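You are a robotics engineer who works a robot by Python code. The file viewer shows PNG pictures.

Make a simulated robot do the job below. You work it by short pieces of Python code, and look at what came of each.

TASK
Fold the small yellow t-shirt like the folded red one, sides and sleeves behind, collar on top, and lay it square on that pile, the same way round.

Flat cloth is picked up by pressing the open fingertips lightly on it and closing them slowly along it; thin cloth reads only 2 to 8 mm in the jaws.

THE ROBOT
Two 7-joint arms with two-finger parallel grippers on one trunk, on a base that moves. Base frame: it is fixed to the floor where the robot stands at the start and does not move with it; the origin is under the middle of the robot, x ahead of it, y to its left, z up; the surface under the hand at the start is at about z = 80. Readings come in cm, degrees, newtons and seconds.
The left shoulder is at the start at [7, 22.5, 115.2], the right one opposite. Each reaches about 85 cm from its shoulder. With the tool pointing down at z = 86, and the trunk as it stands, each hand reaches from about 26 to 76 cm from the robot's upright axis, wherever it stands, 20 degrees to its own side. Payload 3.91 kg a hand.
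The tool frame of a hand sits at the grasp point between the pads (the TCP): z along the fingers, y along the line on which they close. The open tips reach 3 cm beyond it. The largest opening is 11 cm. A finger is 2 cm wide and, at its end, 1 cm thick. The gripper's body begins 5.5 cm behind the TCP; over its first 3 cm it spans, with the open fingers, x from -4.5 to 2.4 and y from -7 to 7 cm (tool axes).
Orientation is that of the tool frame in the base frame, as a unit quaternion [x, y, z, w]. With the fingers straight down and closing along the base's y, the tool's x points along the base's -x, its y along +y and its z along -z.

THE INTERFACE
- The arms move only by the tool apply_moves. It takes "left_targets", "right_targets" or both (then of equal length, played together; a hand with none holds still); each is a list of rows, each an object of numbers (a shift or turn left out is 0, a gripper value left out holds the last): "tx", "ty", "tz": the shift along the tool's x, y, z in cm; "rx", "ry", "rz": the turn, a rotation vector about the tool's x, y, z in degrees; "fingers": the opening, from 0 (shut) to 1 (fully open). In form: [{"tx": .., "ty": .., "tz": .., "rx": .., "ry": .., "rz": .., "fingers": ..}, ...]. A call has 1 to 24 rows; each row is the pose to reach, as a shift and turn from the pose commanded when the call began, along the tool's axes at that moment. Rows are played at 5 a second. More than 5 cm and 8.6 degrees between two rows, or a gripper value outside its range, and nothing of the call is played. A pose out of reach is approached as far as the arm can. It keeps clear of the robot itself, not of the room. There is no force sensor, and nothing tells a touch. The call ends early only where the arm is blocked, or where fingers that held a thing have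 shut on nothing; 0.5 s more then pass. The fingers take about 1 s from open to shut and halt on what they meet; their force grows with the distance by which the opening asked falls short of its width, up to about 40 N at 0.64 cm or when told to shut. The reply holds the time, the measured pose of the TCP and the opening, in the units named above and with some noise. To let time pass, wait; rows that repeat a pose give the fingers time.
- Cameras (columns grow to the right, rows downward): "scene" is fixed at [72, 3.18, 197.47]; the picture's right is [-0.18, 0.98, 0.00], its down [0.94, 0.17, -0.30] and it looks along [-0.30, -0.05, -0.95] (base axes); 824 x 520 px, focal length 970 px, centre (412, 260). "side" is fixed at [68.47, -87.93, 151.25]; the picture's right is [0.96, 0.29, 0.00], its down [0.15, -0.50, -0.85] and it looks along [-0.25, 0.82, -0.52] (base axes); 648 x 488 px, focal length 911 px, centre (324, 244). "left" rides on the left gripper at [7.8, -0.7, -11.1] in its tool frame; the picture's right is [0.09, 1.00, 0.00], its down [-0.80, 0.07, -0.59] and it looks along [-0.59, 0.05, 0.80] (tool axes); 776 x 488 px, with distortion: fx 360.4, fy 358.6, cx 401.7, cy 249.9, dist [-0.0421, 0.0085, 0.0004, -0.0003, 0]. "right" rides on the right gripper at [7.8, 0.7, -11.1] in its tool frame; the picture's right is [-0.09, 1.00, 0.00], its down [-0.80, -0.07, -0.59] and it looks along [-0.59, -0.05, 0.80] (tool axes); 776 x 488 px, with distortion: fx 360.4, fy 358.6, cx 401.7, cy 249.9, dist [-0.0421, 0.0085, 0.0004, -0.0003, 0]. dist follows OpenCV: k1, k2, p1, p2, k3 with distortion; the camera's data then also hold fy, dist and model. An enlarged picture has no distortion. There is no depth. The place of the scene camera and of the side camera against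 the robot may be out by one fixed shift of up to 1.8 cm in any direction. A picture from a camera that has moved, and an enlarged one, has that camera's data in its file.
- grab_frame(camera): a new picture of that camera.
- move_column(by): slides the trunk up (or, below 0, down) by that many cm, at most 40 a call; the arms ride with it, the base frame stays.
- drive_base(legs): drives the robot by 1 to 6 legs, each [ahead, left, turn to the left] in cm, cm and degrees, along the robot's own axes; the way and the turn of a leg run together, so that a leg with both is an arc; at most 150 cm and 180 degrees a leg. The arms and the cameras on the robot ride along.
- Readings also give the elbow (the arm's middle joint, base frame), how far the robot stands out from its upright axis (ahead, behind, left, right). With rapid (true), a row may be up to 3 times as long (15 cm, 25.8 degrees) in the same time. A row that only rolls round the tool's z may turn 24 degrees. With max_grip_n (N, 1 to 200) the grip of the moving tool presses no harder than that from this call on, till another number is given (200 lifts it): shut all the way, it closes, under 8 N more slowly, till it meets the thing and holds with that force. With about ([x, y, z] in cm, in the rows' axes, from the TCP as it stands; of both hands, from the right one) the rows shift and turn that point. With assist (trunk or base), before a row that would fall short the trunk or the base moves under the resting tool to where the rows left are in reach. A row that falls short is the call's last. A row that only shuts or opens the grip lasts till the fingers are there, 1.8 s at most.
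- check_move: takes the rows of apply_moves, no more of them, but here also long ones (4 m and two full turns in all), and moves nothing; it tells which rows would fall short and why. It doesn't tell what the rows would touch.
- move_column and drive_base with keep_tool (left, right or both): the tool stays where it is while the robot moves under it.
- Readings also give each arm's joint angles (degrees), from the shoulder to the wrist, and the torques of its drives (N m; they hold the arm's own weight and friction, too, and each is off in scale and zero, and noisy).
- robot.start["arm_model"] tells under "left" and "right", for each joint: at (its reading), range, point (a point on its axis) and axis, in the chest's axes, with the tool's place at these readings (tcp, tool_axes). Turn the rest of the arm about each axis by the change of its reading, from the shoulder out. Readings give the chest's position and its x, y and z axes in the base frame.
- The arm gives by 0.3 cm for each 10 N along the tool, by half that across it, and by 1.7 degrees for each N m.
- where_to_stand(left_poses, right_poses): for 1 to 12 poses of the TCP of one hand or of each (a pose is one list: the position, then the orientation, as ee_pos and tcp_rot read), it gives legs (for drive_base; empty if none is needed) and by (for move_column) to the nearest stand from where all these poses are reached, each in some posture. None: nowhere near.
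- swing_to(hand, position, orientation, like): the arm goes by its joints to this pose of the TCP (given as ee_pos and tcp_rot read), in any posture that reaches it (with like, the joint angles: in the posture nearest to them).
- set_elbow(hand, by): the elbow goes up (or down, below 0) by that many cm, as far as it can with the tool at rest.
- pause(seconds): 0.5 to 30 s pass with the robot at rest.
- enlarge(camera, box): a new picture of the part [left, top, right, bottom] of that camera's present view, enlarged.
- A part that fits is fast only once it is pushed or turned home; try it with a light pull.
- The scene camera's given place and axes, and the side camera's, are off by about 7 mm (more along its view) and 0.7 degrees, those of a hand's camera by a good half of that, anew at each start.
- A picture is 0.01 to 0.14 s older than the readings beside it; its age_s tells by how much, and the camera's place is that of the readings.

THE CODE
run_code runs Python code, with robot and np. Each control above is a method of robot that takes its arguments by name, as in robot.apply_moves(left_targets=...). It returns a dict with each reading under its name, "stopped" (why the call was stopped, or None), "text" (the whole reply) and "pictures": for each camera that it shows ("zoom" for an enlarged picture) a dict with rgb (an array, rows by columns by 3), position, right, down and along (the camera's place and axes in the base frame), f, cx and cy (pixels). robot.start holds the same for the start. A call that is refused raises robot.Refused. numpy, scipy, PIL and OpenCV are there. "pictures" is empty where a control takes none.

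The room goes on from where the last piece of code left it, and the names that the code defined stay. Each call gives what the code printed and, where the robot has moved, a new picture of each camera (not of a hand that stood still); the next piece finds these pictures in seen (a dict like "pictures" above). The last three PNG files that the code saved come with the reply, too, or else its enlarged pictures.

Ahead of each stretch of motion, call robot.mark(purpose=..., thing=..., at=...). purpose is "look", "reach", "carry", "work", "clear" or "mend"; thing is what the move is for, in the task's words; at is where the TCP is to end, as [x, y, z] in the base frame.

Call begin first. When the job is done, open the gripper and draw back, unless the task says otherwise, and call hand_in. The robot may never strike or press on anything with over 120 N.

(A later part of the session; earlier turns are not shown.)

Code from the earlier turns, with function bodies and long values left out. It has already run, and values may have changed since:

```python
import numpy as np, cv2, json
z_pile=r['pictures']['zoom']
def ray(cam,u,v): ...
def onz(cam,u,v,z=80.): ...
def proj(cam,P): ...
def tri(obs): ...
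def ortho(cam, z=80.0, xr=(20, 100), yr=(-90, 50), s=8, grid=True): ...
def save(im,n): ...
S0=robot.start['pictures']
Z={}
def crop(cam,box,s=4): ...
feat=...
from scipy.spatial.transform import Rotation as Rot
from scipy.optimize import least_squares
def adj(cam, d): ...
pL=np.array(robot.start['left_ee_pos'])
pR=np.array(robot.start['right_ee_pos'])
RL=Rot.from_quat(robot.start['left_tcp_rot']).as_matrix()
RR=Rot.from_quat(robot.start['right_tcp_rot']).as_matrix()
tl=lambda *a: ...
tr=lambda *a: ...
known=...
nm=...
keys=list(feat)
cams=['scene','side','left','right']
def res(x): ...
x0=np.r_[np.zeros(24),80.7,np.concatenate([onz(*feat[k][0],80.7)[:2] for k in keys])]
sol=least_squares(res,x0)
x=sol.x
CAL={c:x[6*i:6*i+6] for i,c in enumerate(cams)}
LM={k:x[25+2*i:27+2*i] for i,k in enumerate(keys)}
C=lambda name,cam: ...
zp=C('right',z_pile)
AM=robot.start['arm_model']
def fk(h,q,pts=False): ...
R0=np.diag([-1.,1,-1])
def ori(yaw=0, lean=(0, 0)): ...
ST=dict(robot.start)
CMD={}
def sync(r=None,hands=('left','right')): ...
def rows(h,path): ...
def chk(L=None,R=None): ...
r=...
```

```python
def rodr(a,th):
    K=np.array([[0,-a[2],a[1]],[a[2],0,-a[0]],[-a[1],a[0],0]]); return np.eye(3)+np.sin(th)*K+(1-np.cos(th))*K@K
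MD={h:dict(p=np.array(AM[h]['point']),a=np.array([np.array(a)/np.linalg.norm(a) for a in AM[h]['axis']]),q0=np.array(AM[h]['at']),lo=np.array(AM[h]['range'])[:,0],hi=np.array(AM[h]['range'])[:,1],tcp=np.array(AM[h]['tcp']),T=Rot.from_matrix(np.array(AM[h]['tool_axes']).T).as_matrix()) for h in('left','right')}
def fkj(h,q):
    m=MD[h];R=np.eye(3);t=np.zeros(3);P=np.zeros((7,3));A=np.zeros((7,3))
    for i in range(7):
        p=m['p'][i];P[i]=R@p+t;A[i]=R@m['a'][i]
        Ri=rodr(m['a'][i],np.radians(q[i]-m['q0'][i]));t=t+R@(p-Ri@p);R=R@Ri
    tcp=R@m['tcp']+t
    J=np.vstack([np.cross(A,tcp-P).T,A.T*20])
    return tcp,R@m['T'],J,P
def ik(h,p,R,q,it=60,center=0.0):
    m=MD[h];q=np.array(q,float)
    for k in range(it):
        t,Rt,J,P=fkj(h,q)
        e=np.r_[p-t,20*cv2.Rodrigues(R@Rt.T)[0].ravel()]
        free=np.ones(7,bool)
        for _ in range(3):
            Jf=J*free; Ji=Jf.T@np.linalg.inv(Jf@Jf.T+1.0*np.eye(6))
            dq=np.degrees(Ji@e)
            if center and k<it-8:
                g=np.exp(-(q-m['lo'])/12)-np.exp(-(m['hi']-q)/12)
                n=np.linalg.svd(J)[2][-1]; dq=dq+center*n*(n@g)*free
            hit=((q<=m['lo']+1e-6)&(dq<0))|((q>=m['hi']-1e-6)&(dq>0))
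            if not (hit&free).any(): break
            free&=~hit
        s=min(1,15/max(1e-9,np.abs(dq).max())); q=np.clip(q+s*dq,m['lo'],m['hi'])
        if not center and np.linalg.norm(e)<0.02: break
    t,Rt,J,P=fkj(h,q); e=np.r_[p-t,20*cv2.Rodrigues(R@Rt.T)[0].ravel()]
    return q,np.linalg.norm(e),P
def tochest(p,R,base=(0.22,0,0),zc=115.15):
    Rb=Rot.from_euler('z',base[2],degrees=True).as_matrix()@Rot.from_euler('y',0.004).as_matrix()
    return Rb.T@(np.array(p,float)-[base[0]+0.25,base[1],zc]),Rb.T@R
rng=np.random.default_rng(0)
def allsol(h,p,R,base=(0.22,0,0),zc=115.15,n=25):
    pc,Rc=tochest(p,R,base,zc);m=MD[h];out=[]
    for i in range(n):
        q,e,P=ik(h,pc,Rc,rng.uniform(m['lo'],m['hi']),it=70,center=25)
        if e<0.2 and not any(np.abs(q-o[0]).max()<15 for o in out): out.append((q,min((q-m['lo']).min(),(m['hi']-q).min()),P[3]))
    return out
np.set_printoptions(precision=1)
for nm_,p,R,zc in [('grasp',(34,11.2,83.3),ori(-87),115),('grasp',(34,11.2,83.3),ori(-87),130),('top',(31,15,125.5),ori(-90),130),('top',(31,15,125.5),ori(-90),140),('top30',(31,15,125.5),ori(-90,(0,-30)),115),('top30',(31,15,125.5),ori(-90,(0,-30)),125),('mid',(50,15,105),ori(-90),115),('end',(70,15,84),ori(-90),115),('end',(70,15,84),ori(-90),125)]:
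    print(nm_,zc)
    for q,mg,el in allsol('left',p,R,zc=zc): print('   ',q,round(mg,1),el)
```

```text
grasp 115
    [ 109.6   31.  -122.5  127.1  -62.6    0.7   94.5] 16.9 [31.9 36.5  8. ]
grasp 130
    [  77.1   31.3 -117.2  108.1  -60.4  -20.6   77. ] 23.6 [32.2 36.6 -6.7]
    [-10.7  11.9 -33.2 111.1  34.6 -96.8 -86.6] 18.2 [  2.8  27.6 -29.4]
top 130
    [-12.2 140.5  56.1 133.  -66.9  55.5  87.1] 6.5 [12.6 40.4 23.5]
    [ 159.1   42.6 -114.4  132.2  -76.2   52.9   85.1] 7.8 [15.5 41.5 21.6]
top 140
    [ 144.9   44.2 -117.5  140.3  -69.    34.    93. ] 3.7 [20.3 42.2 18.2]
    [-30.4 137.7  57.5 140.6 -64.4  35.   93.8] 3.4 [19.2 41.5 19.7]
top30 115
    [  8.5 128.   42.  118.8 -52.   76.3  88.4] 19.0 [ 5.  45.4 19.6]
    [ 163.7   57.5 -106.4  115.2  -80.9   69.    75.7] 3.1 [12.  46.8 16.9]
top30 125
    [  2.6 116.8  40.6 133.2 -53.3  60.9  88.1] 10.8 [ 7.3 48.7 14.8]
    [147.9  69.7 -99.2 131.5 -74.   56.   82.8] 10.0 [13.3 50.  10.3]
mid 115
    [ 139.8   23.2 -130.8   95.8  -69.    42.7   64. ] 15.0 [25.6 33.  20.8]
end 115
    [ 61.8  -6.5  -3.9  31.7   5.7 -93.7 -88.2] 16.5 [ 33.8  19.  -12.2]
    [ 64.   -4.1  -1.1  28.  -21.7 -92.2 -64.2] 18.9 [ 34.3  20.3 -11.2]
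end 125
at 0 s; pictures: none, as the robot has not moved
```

```python
from scipy.spatial.transform import Slerp
def segd(a,b,c,d):
    s=np.linspace(0,1,12)[:,None];A=a+s*(b-a);B=c+s*(d-c)
    return np.linalg.norm(A[:,None]-B[None],axis=2).min()
def caps(h,q):
    t,R,J,P=fkj(h,q)
    return [(P[1],P[3],5.5),(P[3],P[4],5),(P[4],P[5],5),(P[5],t-R[:,2]*12,5),(t-R[:,2]*8+R[:,1]*4.5-R[:,0],t-R[:,2]*8-R[:,1]*4.5-R[:,0],3.5),(t-R[:,2]*12+R[:,0]*8.5,t-R[:,2]*13,2.5),(t-R[:,2]*5,t+R[:,2]*2,1.5)]
def clear(qL,qR):
    return min(segd(a,b,c,d)-r-s for a,b,r in caps('left',qL) for c,d,s in caps('right',qR))
def follow(h,path,q,base,zc):
    out=[]
    for p,R,*_ in path:
        pc,Rc=tochest(p,R,base,zc); q,e,P=ik(h,pc,Rc,q,it=22,center=4)
        m=MD[h]; out.append((q,e,min((q-m['lo']).min(),(m['hi']-q).min())))
    return out
def lerp(a,b,n):
    sl=Slerp([0,1],Rot.from_matrix([a[1],b[1]]))
    return [(np.array(a[0])*(1-t)+np.array(b[0])*t,sl(t).as_matrix(),a[2]*(1-t)+b[2]*t) for t in np.linspace(0,1,n+1)[1:]]
qg=np.array([109.6,31.,-122.5,127.1,-62.6,0.7,94.5])
for zc in (128,133):
  for lean in (0,15):
    a=((34,11.2,99),ori(-87),0);b=((31,15,126),ori(-90,(0,-lean)),0);c=((52,15,103),ori(-90),0);d=((73,15,84),ori(-90),0)
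    o=follow('left',lerp(a,b,5)+lerp(b,c,5),qg,(0.22,0,0),zc)
    print(zc,lean,[(round(e,1),round(m)) for q,e,m in o])
    for xb,z2 in((8,zc),(11,zc),(8,118),(11,118)):
        o2=follow('left',lerp(c,d,4),o[-1][0],(xb,0,0),z2); print('    ',xb,z2,[(round(e,1),round(m)) for q,e,m in o2],o2[-1][0])
print('side fold (left side): left at sleeve, right at hem')
qn=np.array([100,25.,-125,105,-62.6,0,150])
for base in [(11,0,0),(14,0,0),(14,5,0),(10,0,15),(10,0,25),(12,-5,15),(12,-8,25),(12,-10,35)]:
  for zc in (115,125):
    Lp=[((43,9+13.3*np.cos(t),84+11*np.sin(t)),ori(0)) for t in np.linspace(0,np.pi,6)]
    Rp=[((73,9+5*np.cos(t),84+3*np.sin(t)),ori(0)) for t in np.linspace(0,np.pi,6)]
    a=follow('left',Lp[:1]*3+Lp,qn,base,zc)[3:];b=follow('right',Rp[:1]*3+Rp,qn,base,zc)[3:]
    print(base,zc,'err',round(max(x[1] for x in a),1),round(max(x[1] for x in b),1),'marg',round(min(x[2] for x in a)),round(min(x[2] for x in b)),'clear',round(min(clear(x[0],y[0]) for x,y in zip(a,b)),1),a[-1][0],b[0][0])
```

```text
128 0 [(np.float64(0.0), 11), (np.float64(0.0), 8), (np.float64(0.0), 8), (np.float64(0.0), 10), (np.float64(0.0), 5), (np.float64(0.0), 11), (np.float64(0.0), 15), (np.float64(0.0), 18), (np.float64(0.0), 18), (np.float64(0.0), 17)]
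     8 128 [(np.float64(0.0), 19), (np.float64(0.0), 19), (np.float64(0.0), 18), (np.float64(0.3), 0)] [  76.4   -6.8 -147.    15.5  -50.9   44.9   46.6]
     11 128 [(np.float64(0.0), 19), (np.float64(0.0), 19), (np.float64(0.0), 19), (np.float64(0.0), 16)] [  82.5    3.3 -130.7   36.3  -56.7   26.7   43.9]
     8 118 [(np.float64(0.0), 18), (np.float64(0.0), 18), (np.float64(0.0), 17), (np.float64(0.0), 11)] [  93.4    1.2 -135.9   36.1  -61.8   37.8   43.4]
     11 118 [(np.float64(0.0), 17), (np.float64(0.0), 19), (np.float64(0.0), 18), (np.float64(0.0), 16)] [  97.8    9.2 -130.9   53.4  -60.8   29.    49.1]
128 15 [(np.float64(0.0), 10), (np.float64(0.0), 7), (np.float64(0.0), 6), (np.float64(0.0), 8), (np.float64(0.0), 7), (np.float64(0.0), 11), (np.float64(0.0), 15), (np.float64(0.0), 18), (np.float64(0.0), 20), (np.float64(0.0), 18)]
     8 128 [(np.float64(0.0), 19), (np.float64(0.0), 19), (np.float64(0.0), 19), (np.float64(0.3), 0)] [  76.4   -6.8 -147.    15.5  -50.9   44.9   46.6]
     11 128 [(np.float64(0.0), 20), (np.float64(0.0), 20), (np.float64(0.0), 20), (np.float64(0.0), 16)] [  82.5    3.3 -130.6   36.2  -56.8   26.6   43.8]
     8 118 [(np.float64(0.0), 17), (np.float64(0.0), 18), (np.float64(0.0), 17), (np.float64(0.0), 11)] [  93.4    1.2 -135.8   36.1  -61.9   37.7   43.3]
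     11 118 [(np.float64(0.0), 17), (np.float64(0.0), 19), (np.float64(0.0), 18), (np.float64(0.0), 16)] [  97.8    9.2 -130.8   53.3  -60.9   28.9   49. ]
133 0 [(np.float64(0.0), 13), (np.float64(0.0), 9), (np.float64(0.0), 6), (np.float64(0.0), 7), (np.float64(0.0), 9), (np.float64(0.0), 14), (np.float64(0.0), 17), (np.float64(0.0), 19), (np.float64(0.0), 18), (np.float64(0.0), 18)]
     8 133 [(np.float64(0.0), 19), (np.float64(0.0), 20), (np.float64(0.0), 19), (np.float64(1.9), 0)] [  74.8   -4.  -147.    22.1  -41.5   40.1   54.4]
     11 133 [(np.float64(0.0), 20), (np.float64(0.0), 20), (np.float64(0.0), 21), (np.float64(0.0), 7)] [  72.8   -4.4 -140.3   19.6  -50.4   35.4   45.2]
     8 118 [(np.float64(0.0), 16), (np.float64(0.0), 19), (np.float64(0.0), 17), (np.float64(0.0), 11)] [  93.3    1.2 -135.6   35.9  -62.    37.6   43.1]
     11 118 [(np.float64(0.0), 16), (np.float64(0.0), 20), (np.float64(0.0), 18), (np.float64(0.0), 16)] [  97.7    9.3 -130.6   53.3  -61.    28.8   48.8]
133 15 [(np.float64(0.0), 12), (np.float64(0.0), 7), (np.float64(0.0), 4), (np.float64(0.0), 4), (np.float64(0.0), 6), (np.float64(0.0), 12), (np.float64(0.0), 17), (np.float64(0.0), 20), (np.float64(0.0), 21), (np.float64(0.0), 20)]
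     8 133 [(np.float64(0.0), 20), (np.float64(0.0), 21), (np.float64(0.0), 20), (np.float64(1.9), 0)] [  74.8   -3.9 -147.    22.2  -41.5   40.1   54.4]
     11 133 [(np.float64(0.0), 21), (np.float64(0.0), 21), (np.float64(0.0), 21), (np.float64(0.0), 7)] [  72.8   -4.4 -140.2   19.5  -50.5   35.4   45.1]
     8 118 [(np.float64(0.0), 15), (np.float64(0.0), 19), (np.float64(0.0), 17), (np.float64(0.0), 12)] [  93.2    1.2 -135.5   35.8  -62.1   37.6   43. ]
     11 118 [(np.float64(0.0), 15), (np.float64(0.0), 19), (np.float64(0.0), 19), (np.float64(0.0), 17)] [  97.6    9.3 -130.4   53.2  -61.2   28.7   48.7]
side fold (left side): left at sleeve, right at hem
(11, 0, 0) 115 err 5.6 4.4 marg 0 0 clear -3.5 [ 79.8  12.4 -90.9 104.  -84.   -5.2 172. ] [  98.8  -23.  -141.1   38.1  -42.9   43.8  172. ]
(11, 0, 0) 125 err 3.5 5.6 marg 0 0 clear -2.7 [ 62.7   9.8 -91.1  96.2 -84.  -25.8 172. ] [  86.3  -23.  -147.    32.8  -33.7   38.   172. ]
(14, 0, 0) 115 err 7.0 5.0 marg 0 0 clear -0.5 [ 75.9  14.7 -88.9 109.  -84.   -7.7 172. ] [ 101.6  -23.  -140.9   45.2  -48.3   46.4  172. ]
(14, 0, 0) 125 err 4.7 6.9 marg 0 0 clear -0.7 [ 58.5  12.  -89.7 100.9 -84.  -29.2 172. ] [  86.7  -23.  -143.6   37.1  -47.3   38.3  168.9]
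(14, 5, 0) 115 err 7.4 0.9 marg 0 0 clear -0.6 [ 77.5   2.8 -90.3  97.6 -84.   -5.6 172. ] [ 100.3  -23.  -142.    40.6  -50.5   46.1  167.3]
(14, 5, 0) 125 err 5.5 2.0 marg 0 0 clear 0.4 [ 58.9   1.8 -90.1  90.9 -84.  -28.6 172. ] [  87.5  -23.  -147.    35.4  -41.9   39.4  169.7]
(10, 0, 15) 115 err 2.4 0.1 marg 0 0 clear 3.6 [ 85.8  -9.1 -95.5  91.1 -84.   -2.2 172. ] [  92.1  -17.7 -147.    22.7  -60.9   52.3  159. ]
(10, 0, 15) 125 err 0.7 1.7 marg 0 0 clear 2.6 [  74.3  -10.8 -103.8   84.   -77.7  -14.2  170.2] [  85.   -14.1 -147.    28.8  -46.5   43.   169.8]
(10, 0, 25) 115 err 0.4 0.0 marg 0 11 clear 4.3 [ 91.2 -21.2 -99.4  85.7 -80.3   1.8 172. ] [  95.6    7.4 -120.4   44.9  -72.1   24.7  154.9]
(10, 0, 25) 125 err 0.0 0.0 marg 1 15 clear 5.5 [  75.7  -22.1 -107.2   75.9  -75.5  -10.   163.8] [  81.8    0.7 -121.4   28.3  -66.3   22.8  149.7]
(12, -5, 15) 115 err 2.7 0.9 marg 0 0 clear 5.2 [ 84.8   2.1 -95.  103.3 -84.   -3.8 172. ] [  91.1  -23.  -147.    20.5  -59.7   51.9  164. ]
(12, -5, 15) 125 err 1.0 2.1 marg 0 0 clear 3.3 [  74.4   -0.9 -104.1   96.   -77.9  -16.9  172. ] [  78.   -23.  -147.    13.7  -52.6   43.1  165. ]
(12, -8, 25) 115 err 0.3 0.0 marg 0 7 clear 8.0 [ 89.2  -5.2 -98.  101.9 -82.4  -2.4 172. ] [  92.3  -13.3 -139.9   23.9  -66.5   46.1  161.3]
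(12, -8, 25) 125 err 0.0 0.7 marg 1 0 clear 8.3 [  81.9   -8.  -111.2   93.7  -70.4   -9.3  166.6] [  81.8  -13.6 -147.    21.8  -50.7   43.9  172. ]
(12, -10, 35) 115 err 0.0 0.0 marg 3 8 clear 8.9 [ 101.8  -14.3 -106.8   98.9  -68.9    8.3  168. ] [  93.7    7.2 -117.7   39.7  -74.7   23.1  159.7]
(12, -10, 35) 125 err 0.0 0.0 marg 7 13 clear 10.3 [  84.   -15.5 -113.5   88.7  -68.    -5.2  159.4] [  80.5   -1.2 -124.    21.9  -66.4   26.6  156.7]
at 0 s; pictures: none, as the robot has not moved
```

```python
qn=np.array([100,25.,-125,105,-62.6,0,0])
for base in [(11,0,0),(14,0,0),(16,0,0),(14,4,0),(10,0,15),(12,0,15),(10,0,25),(12,-5,15),(12,-5,25),(12,-8,25)]:
  for zc in (115,125):
    Lp=[((43,9+13.3*np.cos(t),84+11*np.sin(t)),ori(180)) for t in np.linspace(0,np.pi,6)]
    Rp=[((73,9+5*np.cos(t),84+3*np.sin(t)),ori(180)) for t in np.linspace(0,np.pi,6)]
    a=follow('left',Lp[:1]*3+Lp,qn,base,zc)[3:];b=follow('right',Rp[:1]*3+Rp,qn,base,zc)[3:]
    print(base,zc,'err',round(max(x[1] for x in a),1),round(max(x[1] for x in b),1),'marg',round(min(x[2] for x in a)),round(min(x[2] for x in b)),'clear',round(min(clear(x[0],y[0]) for x,y in zip(a,b)),1),a[-1][0],b[0][0])
```

```text
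(11, 0, 0) 115 err 0.0 4.4 marg 5 0 clear -2.0 [ 112.1   -1.2 -117.2  112.4  -56.6   10.6   21.4] [ 101.2  -23.  -147.    41.5  -32.5   46.9    0.4]
(11, 0, 0) 125 err 0.0 5.5 marg 12 0 clear -2.1 [  91.8   -1.8 -120.4  101.8  -59.8   -4.2   12. ] [  87.   -23.  -147.    34.1  -33.2   37.3   -5.7]
(14, 0, 0) 115 err 0.2 4.6 marg 0 0 clear 2.5 [ 111.1   -1.9 -114.8  116.6  -58.3    8.1   26.1] [  97.5  -23.  -133.6   38.7  -58.7   41.9  -17.3]
(14, 0, 0) 125 err 0.0 7.6 marg 6 0 clear -0.1 [  91.5   -3.1 -120.4  106.   -60.2   -6.6   16.9] [  88.   -23.  -146.    39.2  -44.9   41.2   -7.8]
(16, 0, 0) 115 err 1.6 3.3 marg 0 0 clear 4.5 [ 109.8   -2.5 -113.   119.   -60.     6.4   29.2] [ 101.5  -23.  -135.7   46.6  -52.5   41.2   -9.3]
(16, 0, 0) 125 err 0.0 4.6 marg 3 0 clear 2.9 [  91.2   -4.2 -120.4  108.5  -60.5   -8.1   20.3] [  89.2  -23.  -141.4   42.8  -44.3   34.5   -7.2]
(14, 4, 0) 115 err 0.0 2.1 marg 0 0 clear 2.7 [ 112.3   -9.4 -114.5  109.8  -56.4   11.7   27.9] [  97.2  -23.  -136.8   36.1  -59.8   43.9  -20.5]
(14, 4, 0) 125 err 0.0 2.5 marg 9 0 clear 1.1 [  91.   -10.1 -119.4   99.1  -60.6   -3.4   18. ] [  88.1  -23.  -147.    36.6  -40.    38.8   -8.5]
(10, 0, 15) 115 err 0.0 0.1 marg 7 0 clear 4.0 [ 110.7  -15.7 -113.8   98.7  -57.9   15.4    9.6] [  92.1  -17.7 -147.    22.7  -60.9   52.3  -21. ]
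(10, 0, 15) 125 err 0.0 1.7 marg 6 0 clear 3.1 [  89.6  -16.6 -118.1   87.9  -62.     0.6   -0.3] [  85.5  -13.8 -147.    29.8  -45.8   42.4   -9.6]
(12, 0, 15) 115 err 0.0 0.0 marg 7 10 clear 5.3 [ 111.4  -15.7 -113.1  102.5  -57.6   14.1   13. ] [  95.8  -12.6 -135.2   34.   -64.8   40.8  -21.2]
(12, 0, 15) 125 err 0.0 0.2 marg 7 0 clear 5.3 [  89.6  -16.4 -118.1   91.6  -62.1   -1.1    2.9] [  79.9  -18.6 -147.    18.   -54.6   44.6  -18.2]
(10, 0, 25) 115 err 0.0 0.0 marg 0 16 clear 4.4 [ 101.   -23.  -106.    88.4  -69.9   10.7   -3.2] [  98.4    6.8 -127.5   48.1  -66.8   30.1  -20.2]
(10, 0, 25) 125 err 0.0 0.0 marg 0 19 clear 5.7 [  78.5  -23.  -109.6   76.7  -73.    -6.9  -14.5] [  83.9    1.2 -127.7   32.5  -62.    27.3  -24.6]
(12, -5, 15) 115 err 0.0 0.9 marg 14 0 clear 6.0 [ 112.    -7.1 -115.2  110.1  -56.8   11.5   10.6] [  91.1  -23.  -147.    20.5  -59.7   51.9  -16. ]
(12, -5, 15) 125 err 0.0 2.1 marg 15 0 clear 4.4 [  91.4   -7.9 -119.7   99.4  -60.3   -3.3    1.1] [  77.9  -23.  -147.    13.7  -52.6   43.1  -15. ]
(12, -5, 25) 115 err 0.0 0.0 marg 7 16 clear 7.4 [ 111.2  -16.2 -112.6  102.5  -57.9   14.     3.6] [  96.7   -2.6 -129.8   40.1  -66.9   34.4  -17.5]
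(12, -5, 25) 125 err 0.0 0.0 marg 6 8 clear 8.2 [  89.4  -17.  -117.9   91.6  -62.3   -1.3   -6.6] [  82.5   -9.5 -139.4   24.6  -57.4   38.2  -16.1]
(12, -8, 25) 115 err 0.0 0.0 marg 12 5 clear 8.4 [ 111.5  -11.2 -114.1  106.3  -57.3   12.8    1.6] [  94.6  -11.9 -142.    29.5  -61.8   47.   -13.4]
(12, -8, 25) 125 err 0.0 1.1 marg 11 0 clear 8.5 [  90.7  -12.1 -119.    95.6  -60.9   -2.    -8. ] [  83.8  -12.3 -147.    26.2  -48.9   43.9   -5.2]
at 0 s; pictures: none, as the robot has not moved
```

```python
np.set_printoptions(precision=2)
def ease(n,k=0.25):
    t=np.linspace(0,1,n+1)[1:]; v=1/(1-k)
    return np.where(t<k,v*t*t/(2*k),np.where(t>1-k,1-v*(1-t)**2/(2*k),v*(t-k/2)))
def line(a,b,n,k=0.25):
    sl=Slerp([0,1],Rot.from_matrix([a[1],b[1]]))
    return [(np.array(a[0],float)*(1-t)+np.array(b[0],float)*t,sl(min(1,t)).as_matrix(),a[2]*(1-t)+b[2]*t) for t in ease(n,k)]
def show(r):
    print('t',r.get('time_s'),'stopped',r.get('stopped'),'base',r.get('robot x, y, heading'),'chest',r.get('chest position'))
    for h in('left','right'):
        if h+'_ee_pos' in r:
            print(' ',h,r[h+'_ee_pos'],'d',np.array(r[h+'_ee_pos'])-CMD[h][0],'w',r[h+'_width'],'q',r[h+'_joint angles'],'tq',r[h+'_joint torques'])
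def go(L=None,R=None,quiet=False,**kw):
    global ST
    if L is not None: kw['left_targets']=rows('left',L)
    if R is not None: kw['right_targets']=rows('right',R)
    r=robot.apply_moves(**kw); ST=r
    if L is not None: CMD['left']=[np.array(L[-1][0],float),L[-1][1],L[-1][2]]
    if R is not None: CMD['right']=[np.array(R[-1][0],float),R[-1][1],R[-1][2]]
    if not quiet or r['stopped']: show(r)
    if r['stopped'] or 'short' in r['text']: print(r['text'])
    return r
gL=np.array([33.9,11.2]);gR=np.array([35.5,-18.9])
robot.mark(purpose='reach',thing='hem corners of the yellow t-shirt',at=[35.5,-18.9,91])
try:
    r=robot.swing_to(hand='right',position=[35.5,-18.9,91],orientation=list(Rot.from_matrix(ori(93)).as_quat()),like=[115,30,-124,124,-63,5,90])
    ST=r; sync(r,('right',)); show(r); print(r['text'])
except robot.Refused as e: print('refused',e)
```

```text
t 6.4 stopped None base [0.22, -0.0, 0.1] chest [0.45, -0.03, 115.15]
  left [52.3, 20.03, 108.25] d [-0.03  0.   -0.02] w 10.98 q [142.2, 25.0, -134.6, 88.6, -75.2, 46.1, 140.9] tq [14.97, -0.9, 4.55, -4.7, -0.17, 0.11, 0.06]
  right [35.47, -18.89, 91.0] d [0. 0. 0.] w 10.98 q [125.0, 49.5, -123.5, 133.2, -71.1, 12.0, 76.2] tq [9.7, -2.55, 6.24, -1.71, -0.18, -0.04, 0.02]
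time_s: 6.4
left_ee_pos: [52.3, 20.03, 108.25]
left_tcp_rot: [0.001, 1.0, 0.0, -0.002]
left_width: 10.98
left_joint angles: [142.2, 25.0, -134.6, 88.6, -75.2, 46.1, 140.9]
left_joint torques: [14.97, -0.9, 4.55, -4.7, -0.17, 0.11, 0.06]
left_elbow: [25.2, 33.9, 136.3]
right_ee_pos: [35.47, -18.89, 91.0]
right_tcp_rot: [0.725, -0.688, 0.0, 0.001]
right_width: 10.98
right_joint angles: [125.0, 49.5, -123.5, 133.2, -71.1, 12.0, 76.2]
right_joint torques: [9.7, -2.55, 6.24, -1.71, -0.18, -0.04, 0.02]
right_elbow: [24.6, -44.2, 126.2]
trunk travel left (down, up): [-64.7, 29.3]
robot x, y, heading: [0.22, -0.0, 0.1]
stands out: [58.0, 26.0, 42.0, 52.0]
chest position: [0.45, -0.03, 115.15]
chest axes: [[1.0, 0.0, -0.0039], [0.0, 1.0, 0.0003], [0.0039, -0.0003, 1.0]]
at 6 s; pictures: scene, right, side
```

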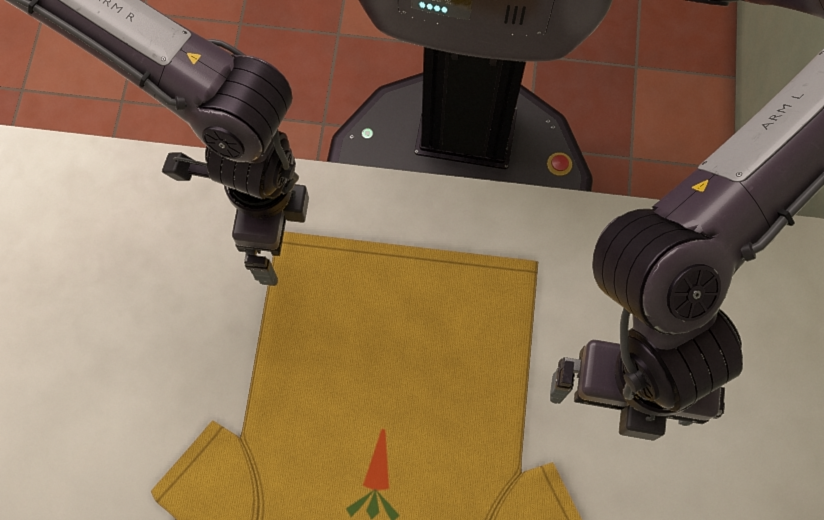

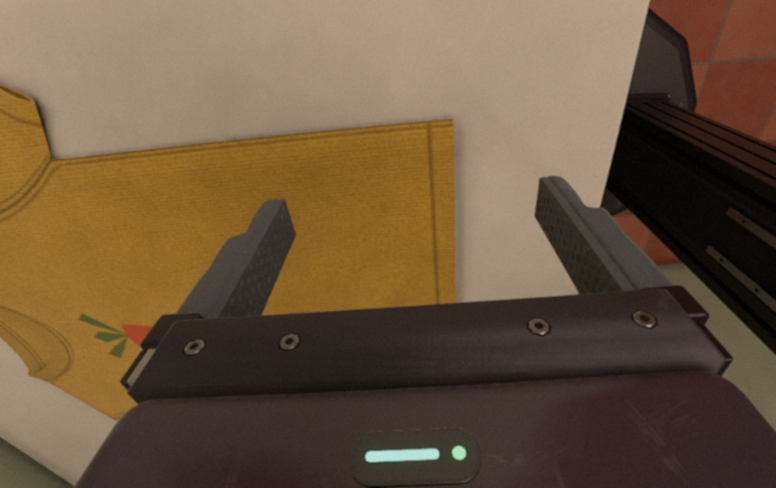

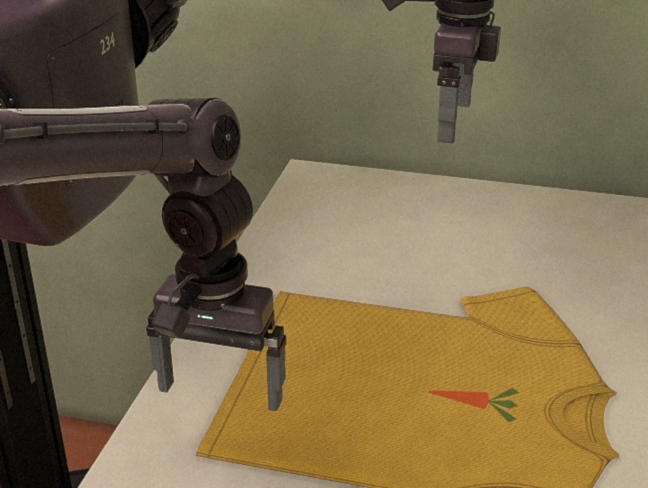

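```python
P1=dict(seen)
c=C('right',seen['right'])
for z in (80,80.5,81): print(z,onz(c,453,119,z),onz(c,50,160,z),onz(c,454,300,z))
CMD['right'][1]=ori(93)
L=line(CMD['left'],((33.9,11.2,87),ori(-87),3.8),16)
R=[tuple(CMD['right'])]*6+line(CMD['right'],((35.5,-18.9,87),ori(93),3.8),10)
r=chk(L,R)
if 'fall short' not in r['text']:
    robot.mark(purpose='reach',thing='hem corners of the yellow t-shirt',at=[33.9,11.2,87])
    r=go(L,R)
```

```text
80 [ 32.62 -20.54  80.  ] [ 58.98 -19.19  80.  ] [31.9 -5.5 80. ]
80.5 [ 32.68 -20.68  80.5 ] [ 58.45 -19.36  80.5 ] [31.98 -5.98 80.5 ]
81 [ 32.74 -20.83  81.  ] [ 57.91 -19.53  81.  ] [32.06 -6.47 81.  ]
every row is in reach
t 10.8 stopped None base [0.22, -0.0, 0.1] chest [0.42, -0.06, 115.11]
  left [33.86, 11.14, 87.07] d [-0.04 -0.06  0.07] w 3.8 q [123.2, 28.3, -127.8, 131.6, -56.1, 8.7, 99.3] tq [12.45, 0.72, 4.71, -0.25, -0.24, 0.13, 0.03]
  right [35.49, -18.93, 86.95] d [-0.01 -0.03 -0.05] w 3.72 q [118.9, 48.4, -126.3, 131.3, -67.4, 5.2, 74.8] tq [10.29, -2.94, 6.29, -0.87, -0.13, 0.04, 0.0]
at 11 s; pictures: scene, right, left, side
```

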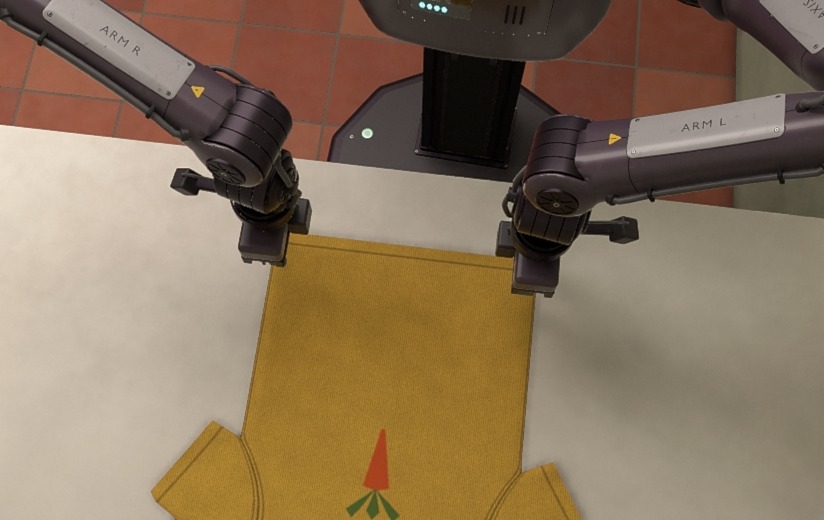

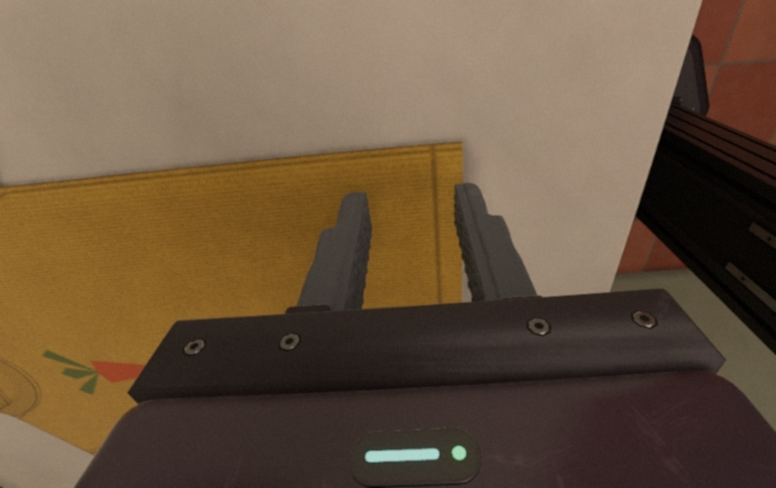

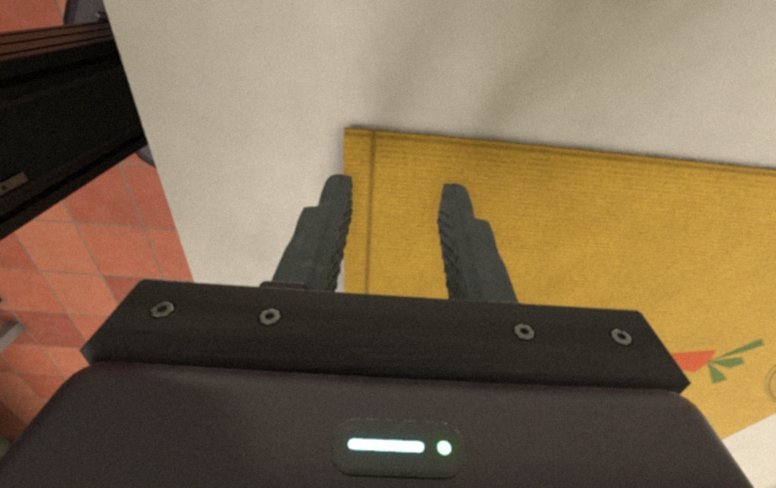

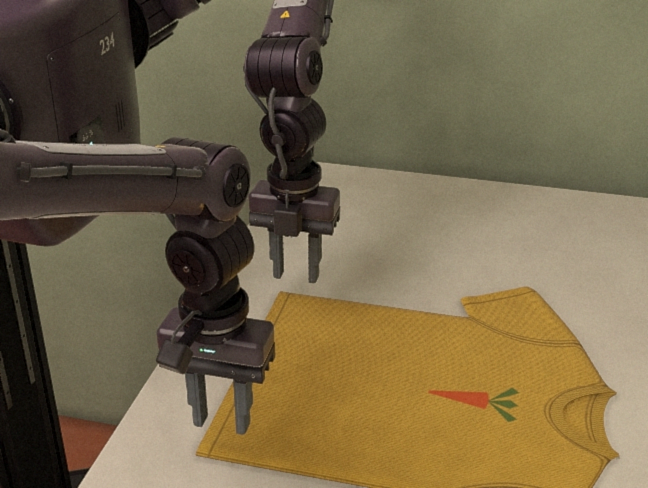

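```python
P2=dict(seen)
cl=C('left',seen['left']);cr=C('right',seen['right'])
for z in (80,80.5): print(z,'L',onz(cl,345,127,z),'R',onz(cr,462,142,z))
print('carrot tip',tri([(cl,715,351),(cr,92,362)]))
print('carrot tip',tri([(cl,714,367),(cr,94,373),(C('side',Z['s1']),292,293),(C('scene',S0['scene']),375.5,490)]))
print('R corner',tri([(cr,462,142),(C('right',P1['right']),453,119),(C('side',Z['s2']),105,353),(C('scene',Z['cR']),605,188)]))
print('L corner',tri([(cl,345,127),(C('scene',Z['c1']),539,486),(C('side',P1['side']),282,292)]))
```

```text
80 L [31.06 12.76 80.  ] R [ 32.64 -20.55  80.  ]
80.5 L [31.12 12.93 80.5 ] R [ 32.72 -20.73  80.5 ]
carrot tip (array([63.63, -2.03, 79.05]), [0.031118328822869957, 0.031118328822892626])
carrot tip (array([62.4 , -2.33, 80.44]), [0.238222701957239, 0.11947565253457175, 0.16300917124548364, 0.0331009526696124])
R corner (array([ 32.79, -20.6 ,  80.09]), [0.1260772860707469, 0.1593534729509977, 0.12105474142557951, 0.18885230125257327])
L corner (array([31.12, 12.71, 79.78]), [0.07837402016668064, 0.05602477893423292, 0.13407553315305093])
at 11 s; pictures: none, as the robot has not moved
```

```python
def force(h,r,ref):
    q=np.array(r[h+'_joint angles']);t,R,J,P=fkj(h,q)
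    d=np.array(r[h+'_joint torques'])-np.array(ref[h+'_joint torques'])
    return -np.linalg.lstsq((J[:3].T/100),d,rcond=None)[0]
gL=np.array([33.75,11.2]);gR=np.array([35.25,-18.95])
robot.mark(purpose='reach',thing='hem corners of the yellow t-shirt',at=[33.75,11.2,83.1])
ref=go(line(CMD['left'],((*gL,83.6),ori(-87),3.8),5),line(CMD['right'],((*gR,83.6),ori(93),3.8),5))
r=go([((*gL,83.15),ori(-87),3.8)],[((*gR,83.15),ori(93),3.8)])
print(force('left',r,ref),force('right',r,ref))
```

```text
t 12.2 stopped None base [0.22, -0.0, 0.1] chest [0.42, -0.07, 115.13]
  left [33.63, 11.19, 83.61] d [-0.12 -0.01  0.01] w 3.8 q [117.7, 26.5, -130.4, 129.6, -54.1, 2.9, 98.2] tq [12.96, 0.88, 4.75, 0.44, -0.2, 0.06, 0.08]
  right [35.28, -19.03, 83.55] d [ 0.03 -0.08 -0.05] w 3.72 q [111.4, 48.4, -125.8, 129.2, -66.2, -0.9, 73.0] tq [10.87, -2.03, 5.89, 0.22, -0.23, -0.02, 0.02]
t 12.8 stopped None base [0.22, -0.0, 0.1] chest [0.37, -0.05, 115.21]
  left [33.64, 11.14, 83.27] d [-0.11 -0.06  0.12] w 3.8 q [116.1, 27.0, -129.7, 129.0, -54.9, 2.0, 97.7] tq [12.31, 0.8, 4.17, -0.16, -0.3, -0.07, 0.03]
  right [35.25, -18.95, 83.28] d [0.   0.   0.13] w 3.72 q [110.8, 48.2, -126.1, 128.9, -65.7, -1.5, 72.9] tq [8.97, -1.76, 5.07, -0.33, -0.02, -0.04, 0.03]
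[-1.42  0.11  3.93] [-1.41 -0.79  7.29]
at 13 s; pictures: scene, right, left, side
```

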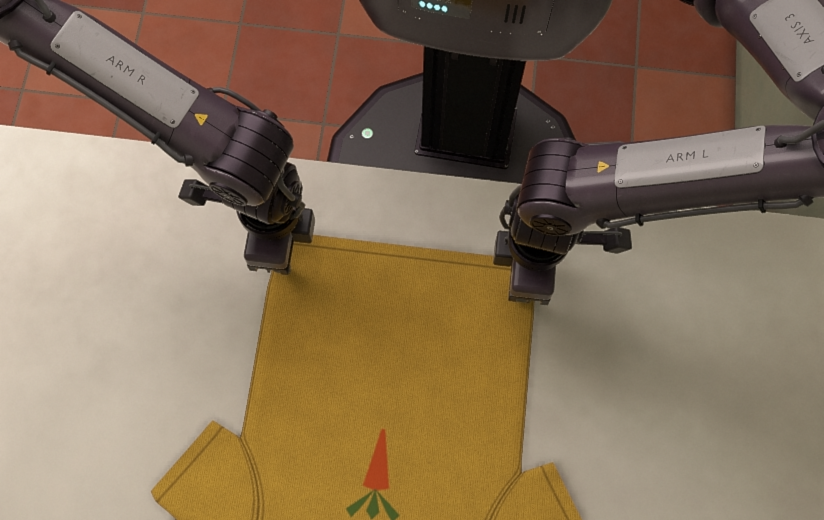

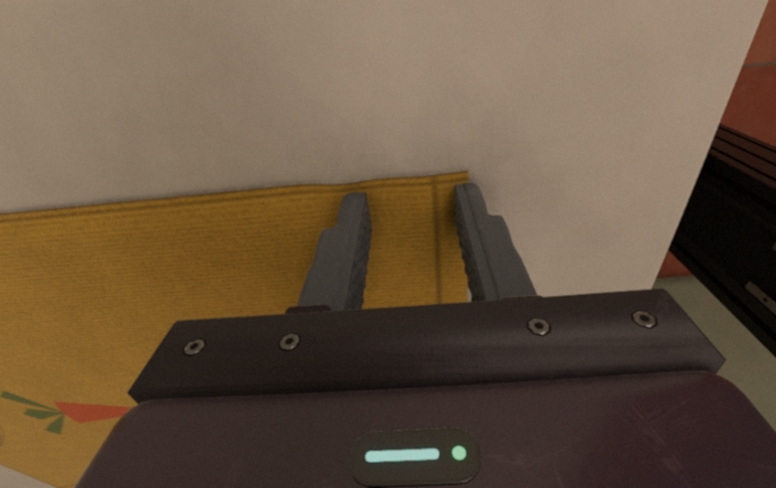

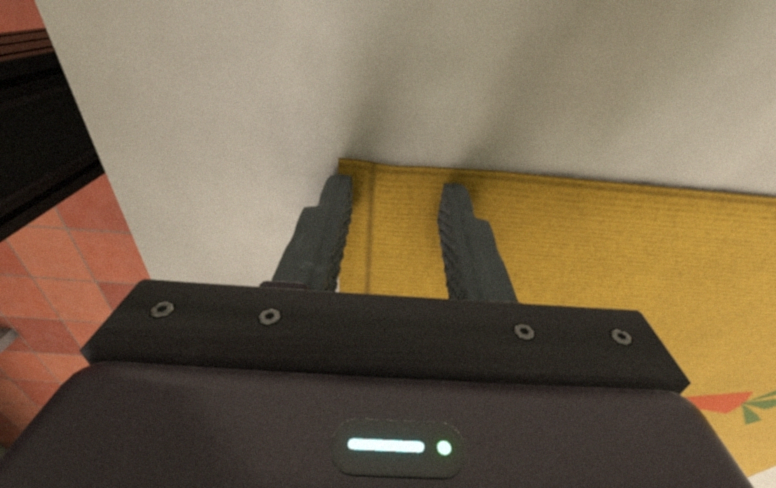

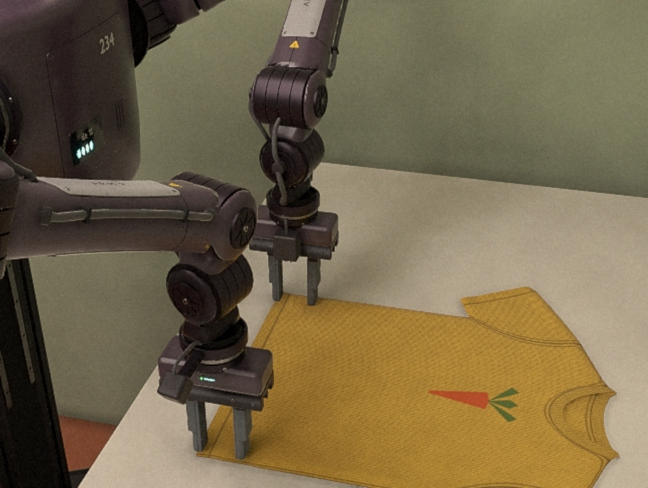

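```python
def closing(h,w0,step=0.42):
    p,R,_=CMD[h]; ws=list(np.arange(w0-step,1.25,-step))+[0,0]
    return [(p,R,w) for w in ws]
robot.mark(purpose='work',thing='pinch the hem corners of the yellow t-shirt',at=[33.75,11.2,83.15])
r=go(closing('left',3.8),closing('right',3.8))
print(force('left',r,ref),force('right',r,ref))
robot.enlarge(camera='right',box=[300,120,520,320]);robot.enlarge(camera='left',box=[290,120,510,320]);robot.enlarge(camera='side',box=[160,260,400,488])
```

```text
t 21.0 stopped None base [0.22, -0.0, 0.1] chest [0.35, -0.04, 115.2]
  left [33.64, 11.24, 83.29] d [-0.11  0.04  0.14] w 0.46 q [116.1, 27.3, -129.7, 129.0, -54.9, 2.2, 97.4] tq [12.06, 0.38, 4.24, 0.27, -0.36, 0.0, 0.05]
  right [35.24, -18.96, 83.28] d [-0.01 -0.01  0.13] w 0.34 q [110.8, 48.2, -126.0, 129.0, -65.8, -1.7, 72.9] tq [8.87, -2.16, 5.26, -0.06, -0.27, -0.19, 0.02]
[-0.44  0.42  3.82] [-0.92 -1.08  6.8 ]
at 21 s; pictures: scene, right, left, side, 024_zoom.png, 025_zoom.png, 026_zoom.png
```

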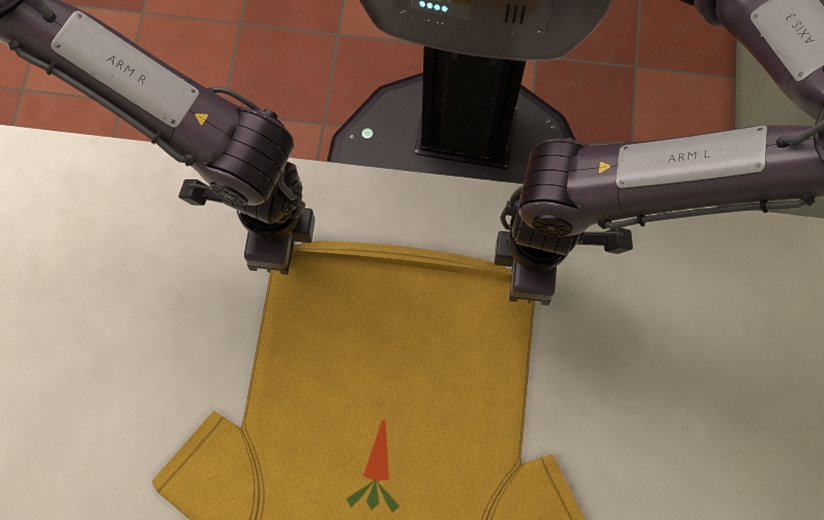

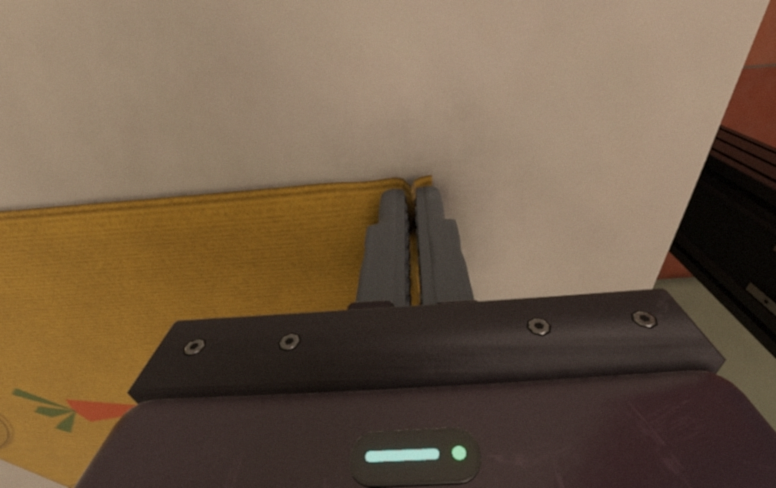

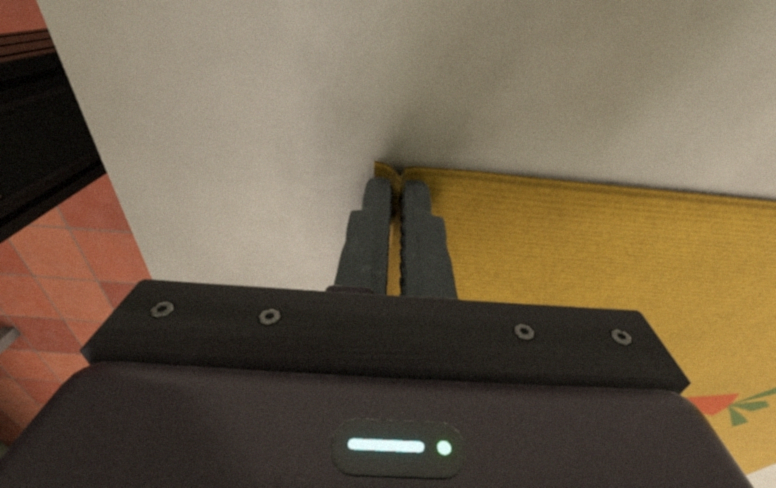

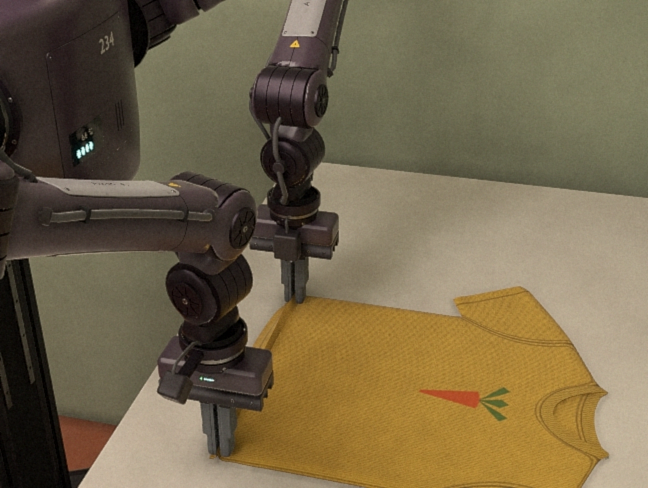

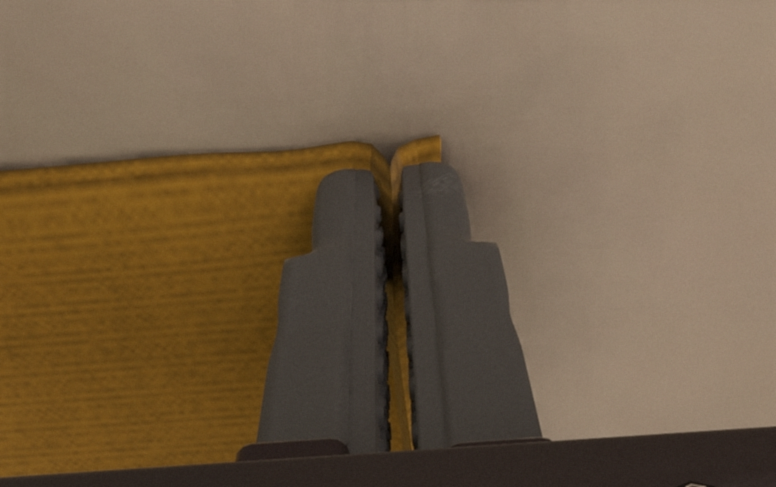

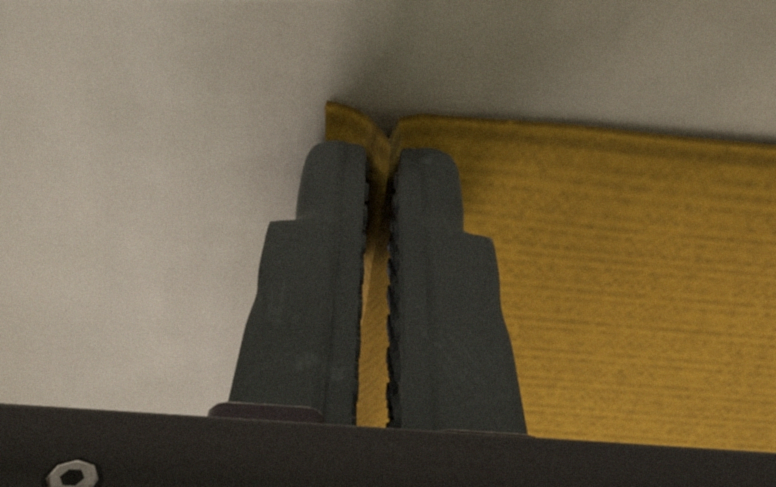

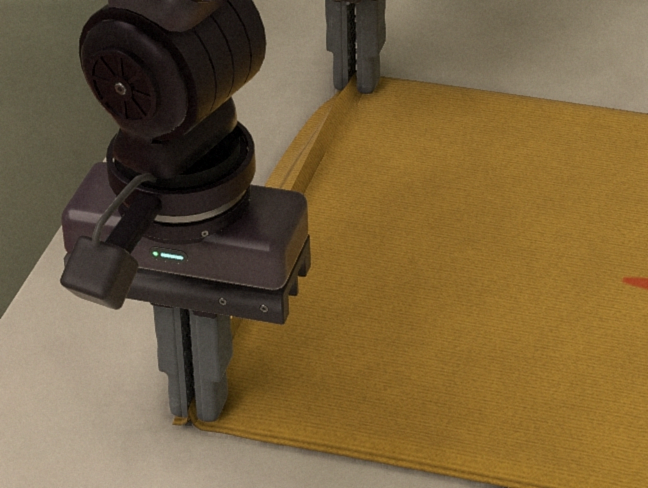

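```python
def pair(c,yaw,half,z,w,lean=0,fw=0):
    n=np.array([-np.sin(np.radians(yaw)),np.cos(np.radians(yaw))]); c=np.array(c,float)
    Rz=Rot.from_euler('z',yaw,degrees=True).as_matrix()
    return ((np.r_[c+n*half,z],Rz@ori(-90,(fw,-lean)),w),(np.r_[c-n*half,z],Rz@ori(90,(fw,lean)),w))
def bez(P,t):
    P=[np.array(p,float) for p in P]
    while len(P)>1: P=[a*(1-t)+b*t for a,b in zip(P[:-1],P[1:])]
    return P[0]
c0=(gL+gR)/2; half=np.linalg.norm(gL-gR)/2; print(c0,half)
path=[bez([(*c0,83.15,2.9),(*c0,95,2.9),(32,-1,103,1),(31.5,0,111.5,0)],t) for t in ease(18)]
PP=[pair(p[:2],p[3],half,p[2],0) for p in path]
L=[a for a,b in PP];R=[b for a,b in PP]
r=chk(L,R)
if 'fall short' not in r['text']:
    robot.mark(purpose='work',thing='turn the yellow t-shirt over',at=list(L[-1][0]))
    r=go(L,R)
```

```text
[34.5  -3.88] 15.093645185971479
every row is in reach
t 25.2 stopped None base [0.22, -0.0, 0.1] chest [0.31, 0.0, 115.09]
  left [31.41, 15.16, 111.54] d [-0.09  0.07  0.04] w 0.46 q [160.3, 42.4, -114.5, 130.7, -77.8, 54.5, 83.2] tq [7.34, -2.29, 3.84, -5.17, -0.2, 0.09, 0.08]
  right [31.57, -15.07, 111.52] d [0.07 0.02 0.02] w 0.34 q [159.1, 42.2, -113.6, 130.2, -78.6, 54.1, 82.9] tq [6.51, -2.27, 4.33, -6.77, -0.17, 0.02, 0.03]
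at 25 s; pictures: scene, right, left, side
```

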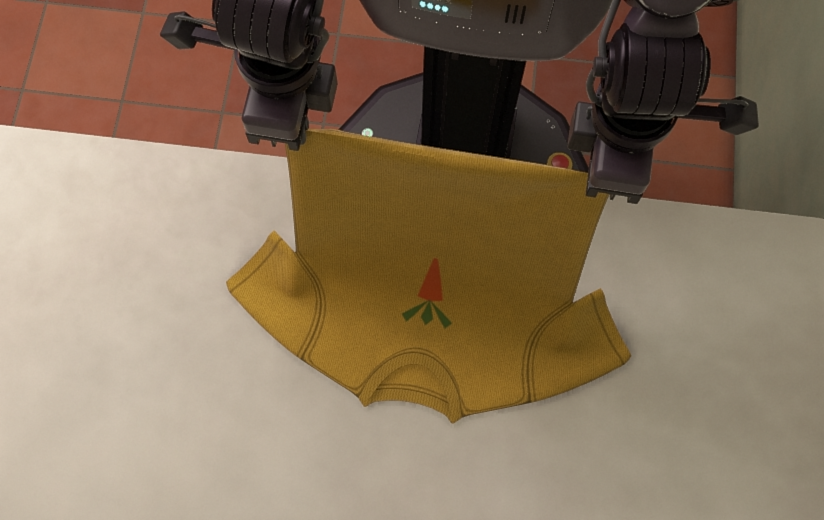

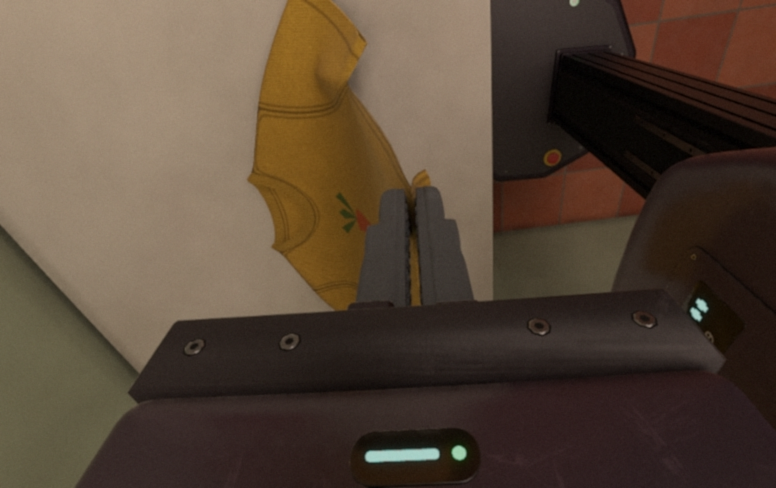

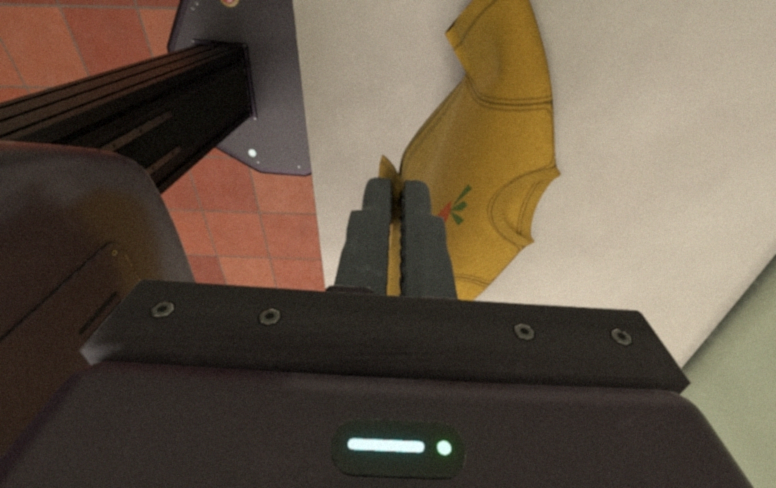

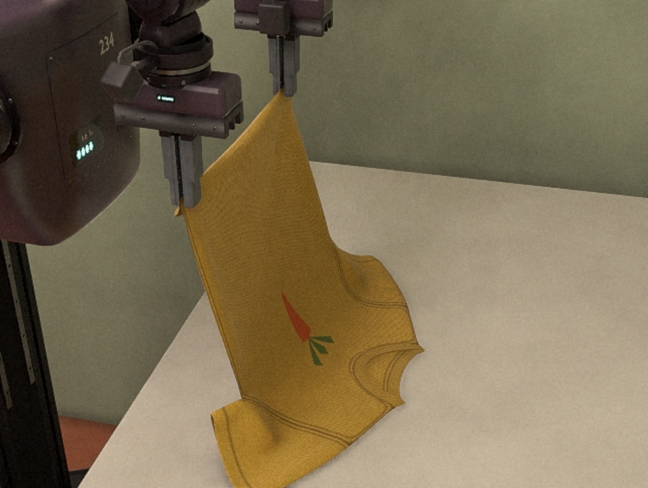

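```python
robot.mark(purpose='work',thing='turn the yellow t-shirt over',at=[31.5,15.1,126.5])
r=robot.move_column(by=15); ST=r
for h in CMD: CMD[h][0]=CMD[h][0]+[0,0,15]
show(r)
```

```text
t 27.6 stopped None base [0.22, -0.0, 0.1] chest [0.37, -0.0, 130.09]
  left [31.51, 15.15, 126.45] d [ 0.01  0.06 -0.05] w 0.46 q [160.4, 42.3, -114.8, 130.7, -77.4, 54.4, 83.3] tq [8.05, -2.35, 3.99, -5.62, -0.28, 0.16, 0.05]
  right [31.63, -15.12, 126.43] d [ 0.13 -0.03 -0.07] w 0.34 q [159.1, 42.3, -113.7, 130.4, -78.5, 54.0, 82.9] tq [6.72, -2.65, 4.9, -6.78, -0.3, 0.14, 0.03]
at 28 s; pictures: scene, right, left, side
```

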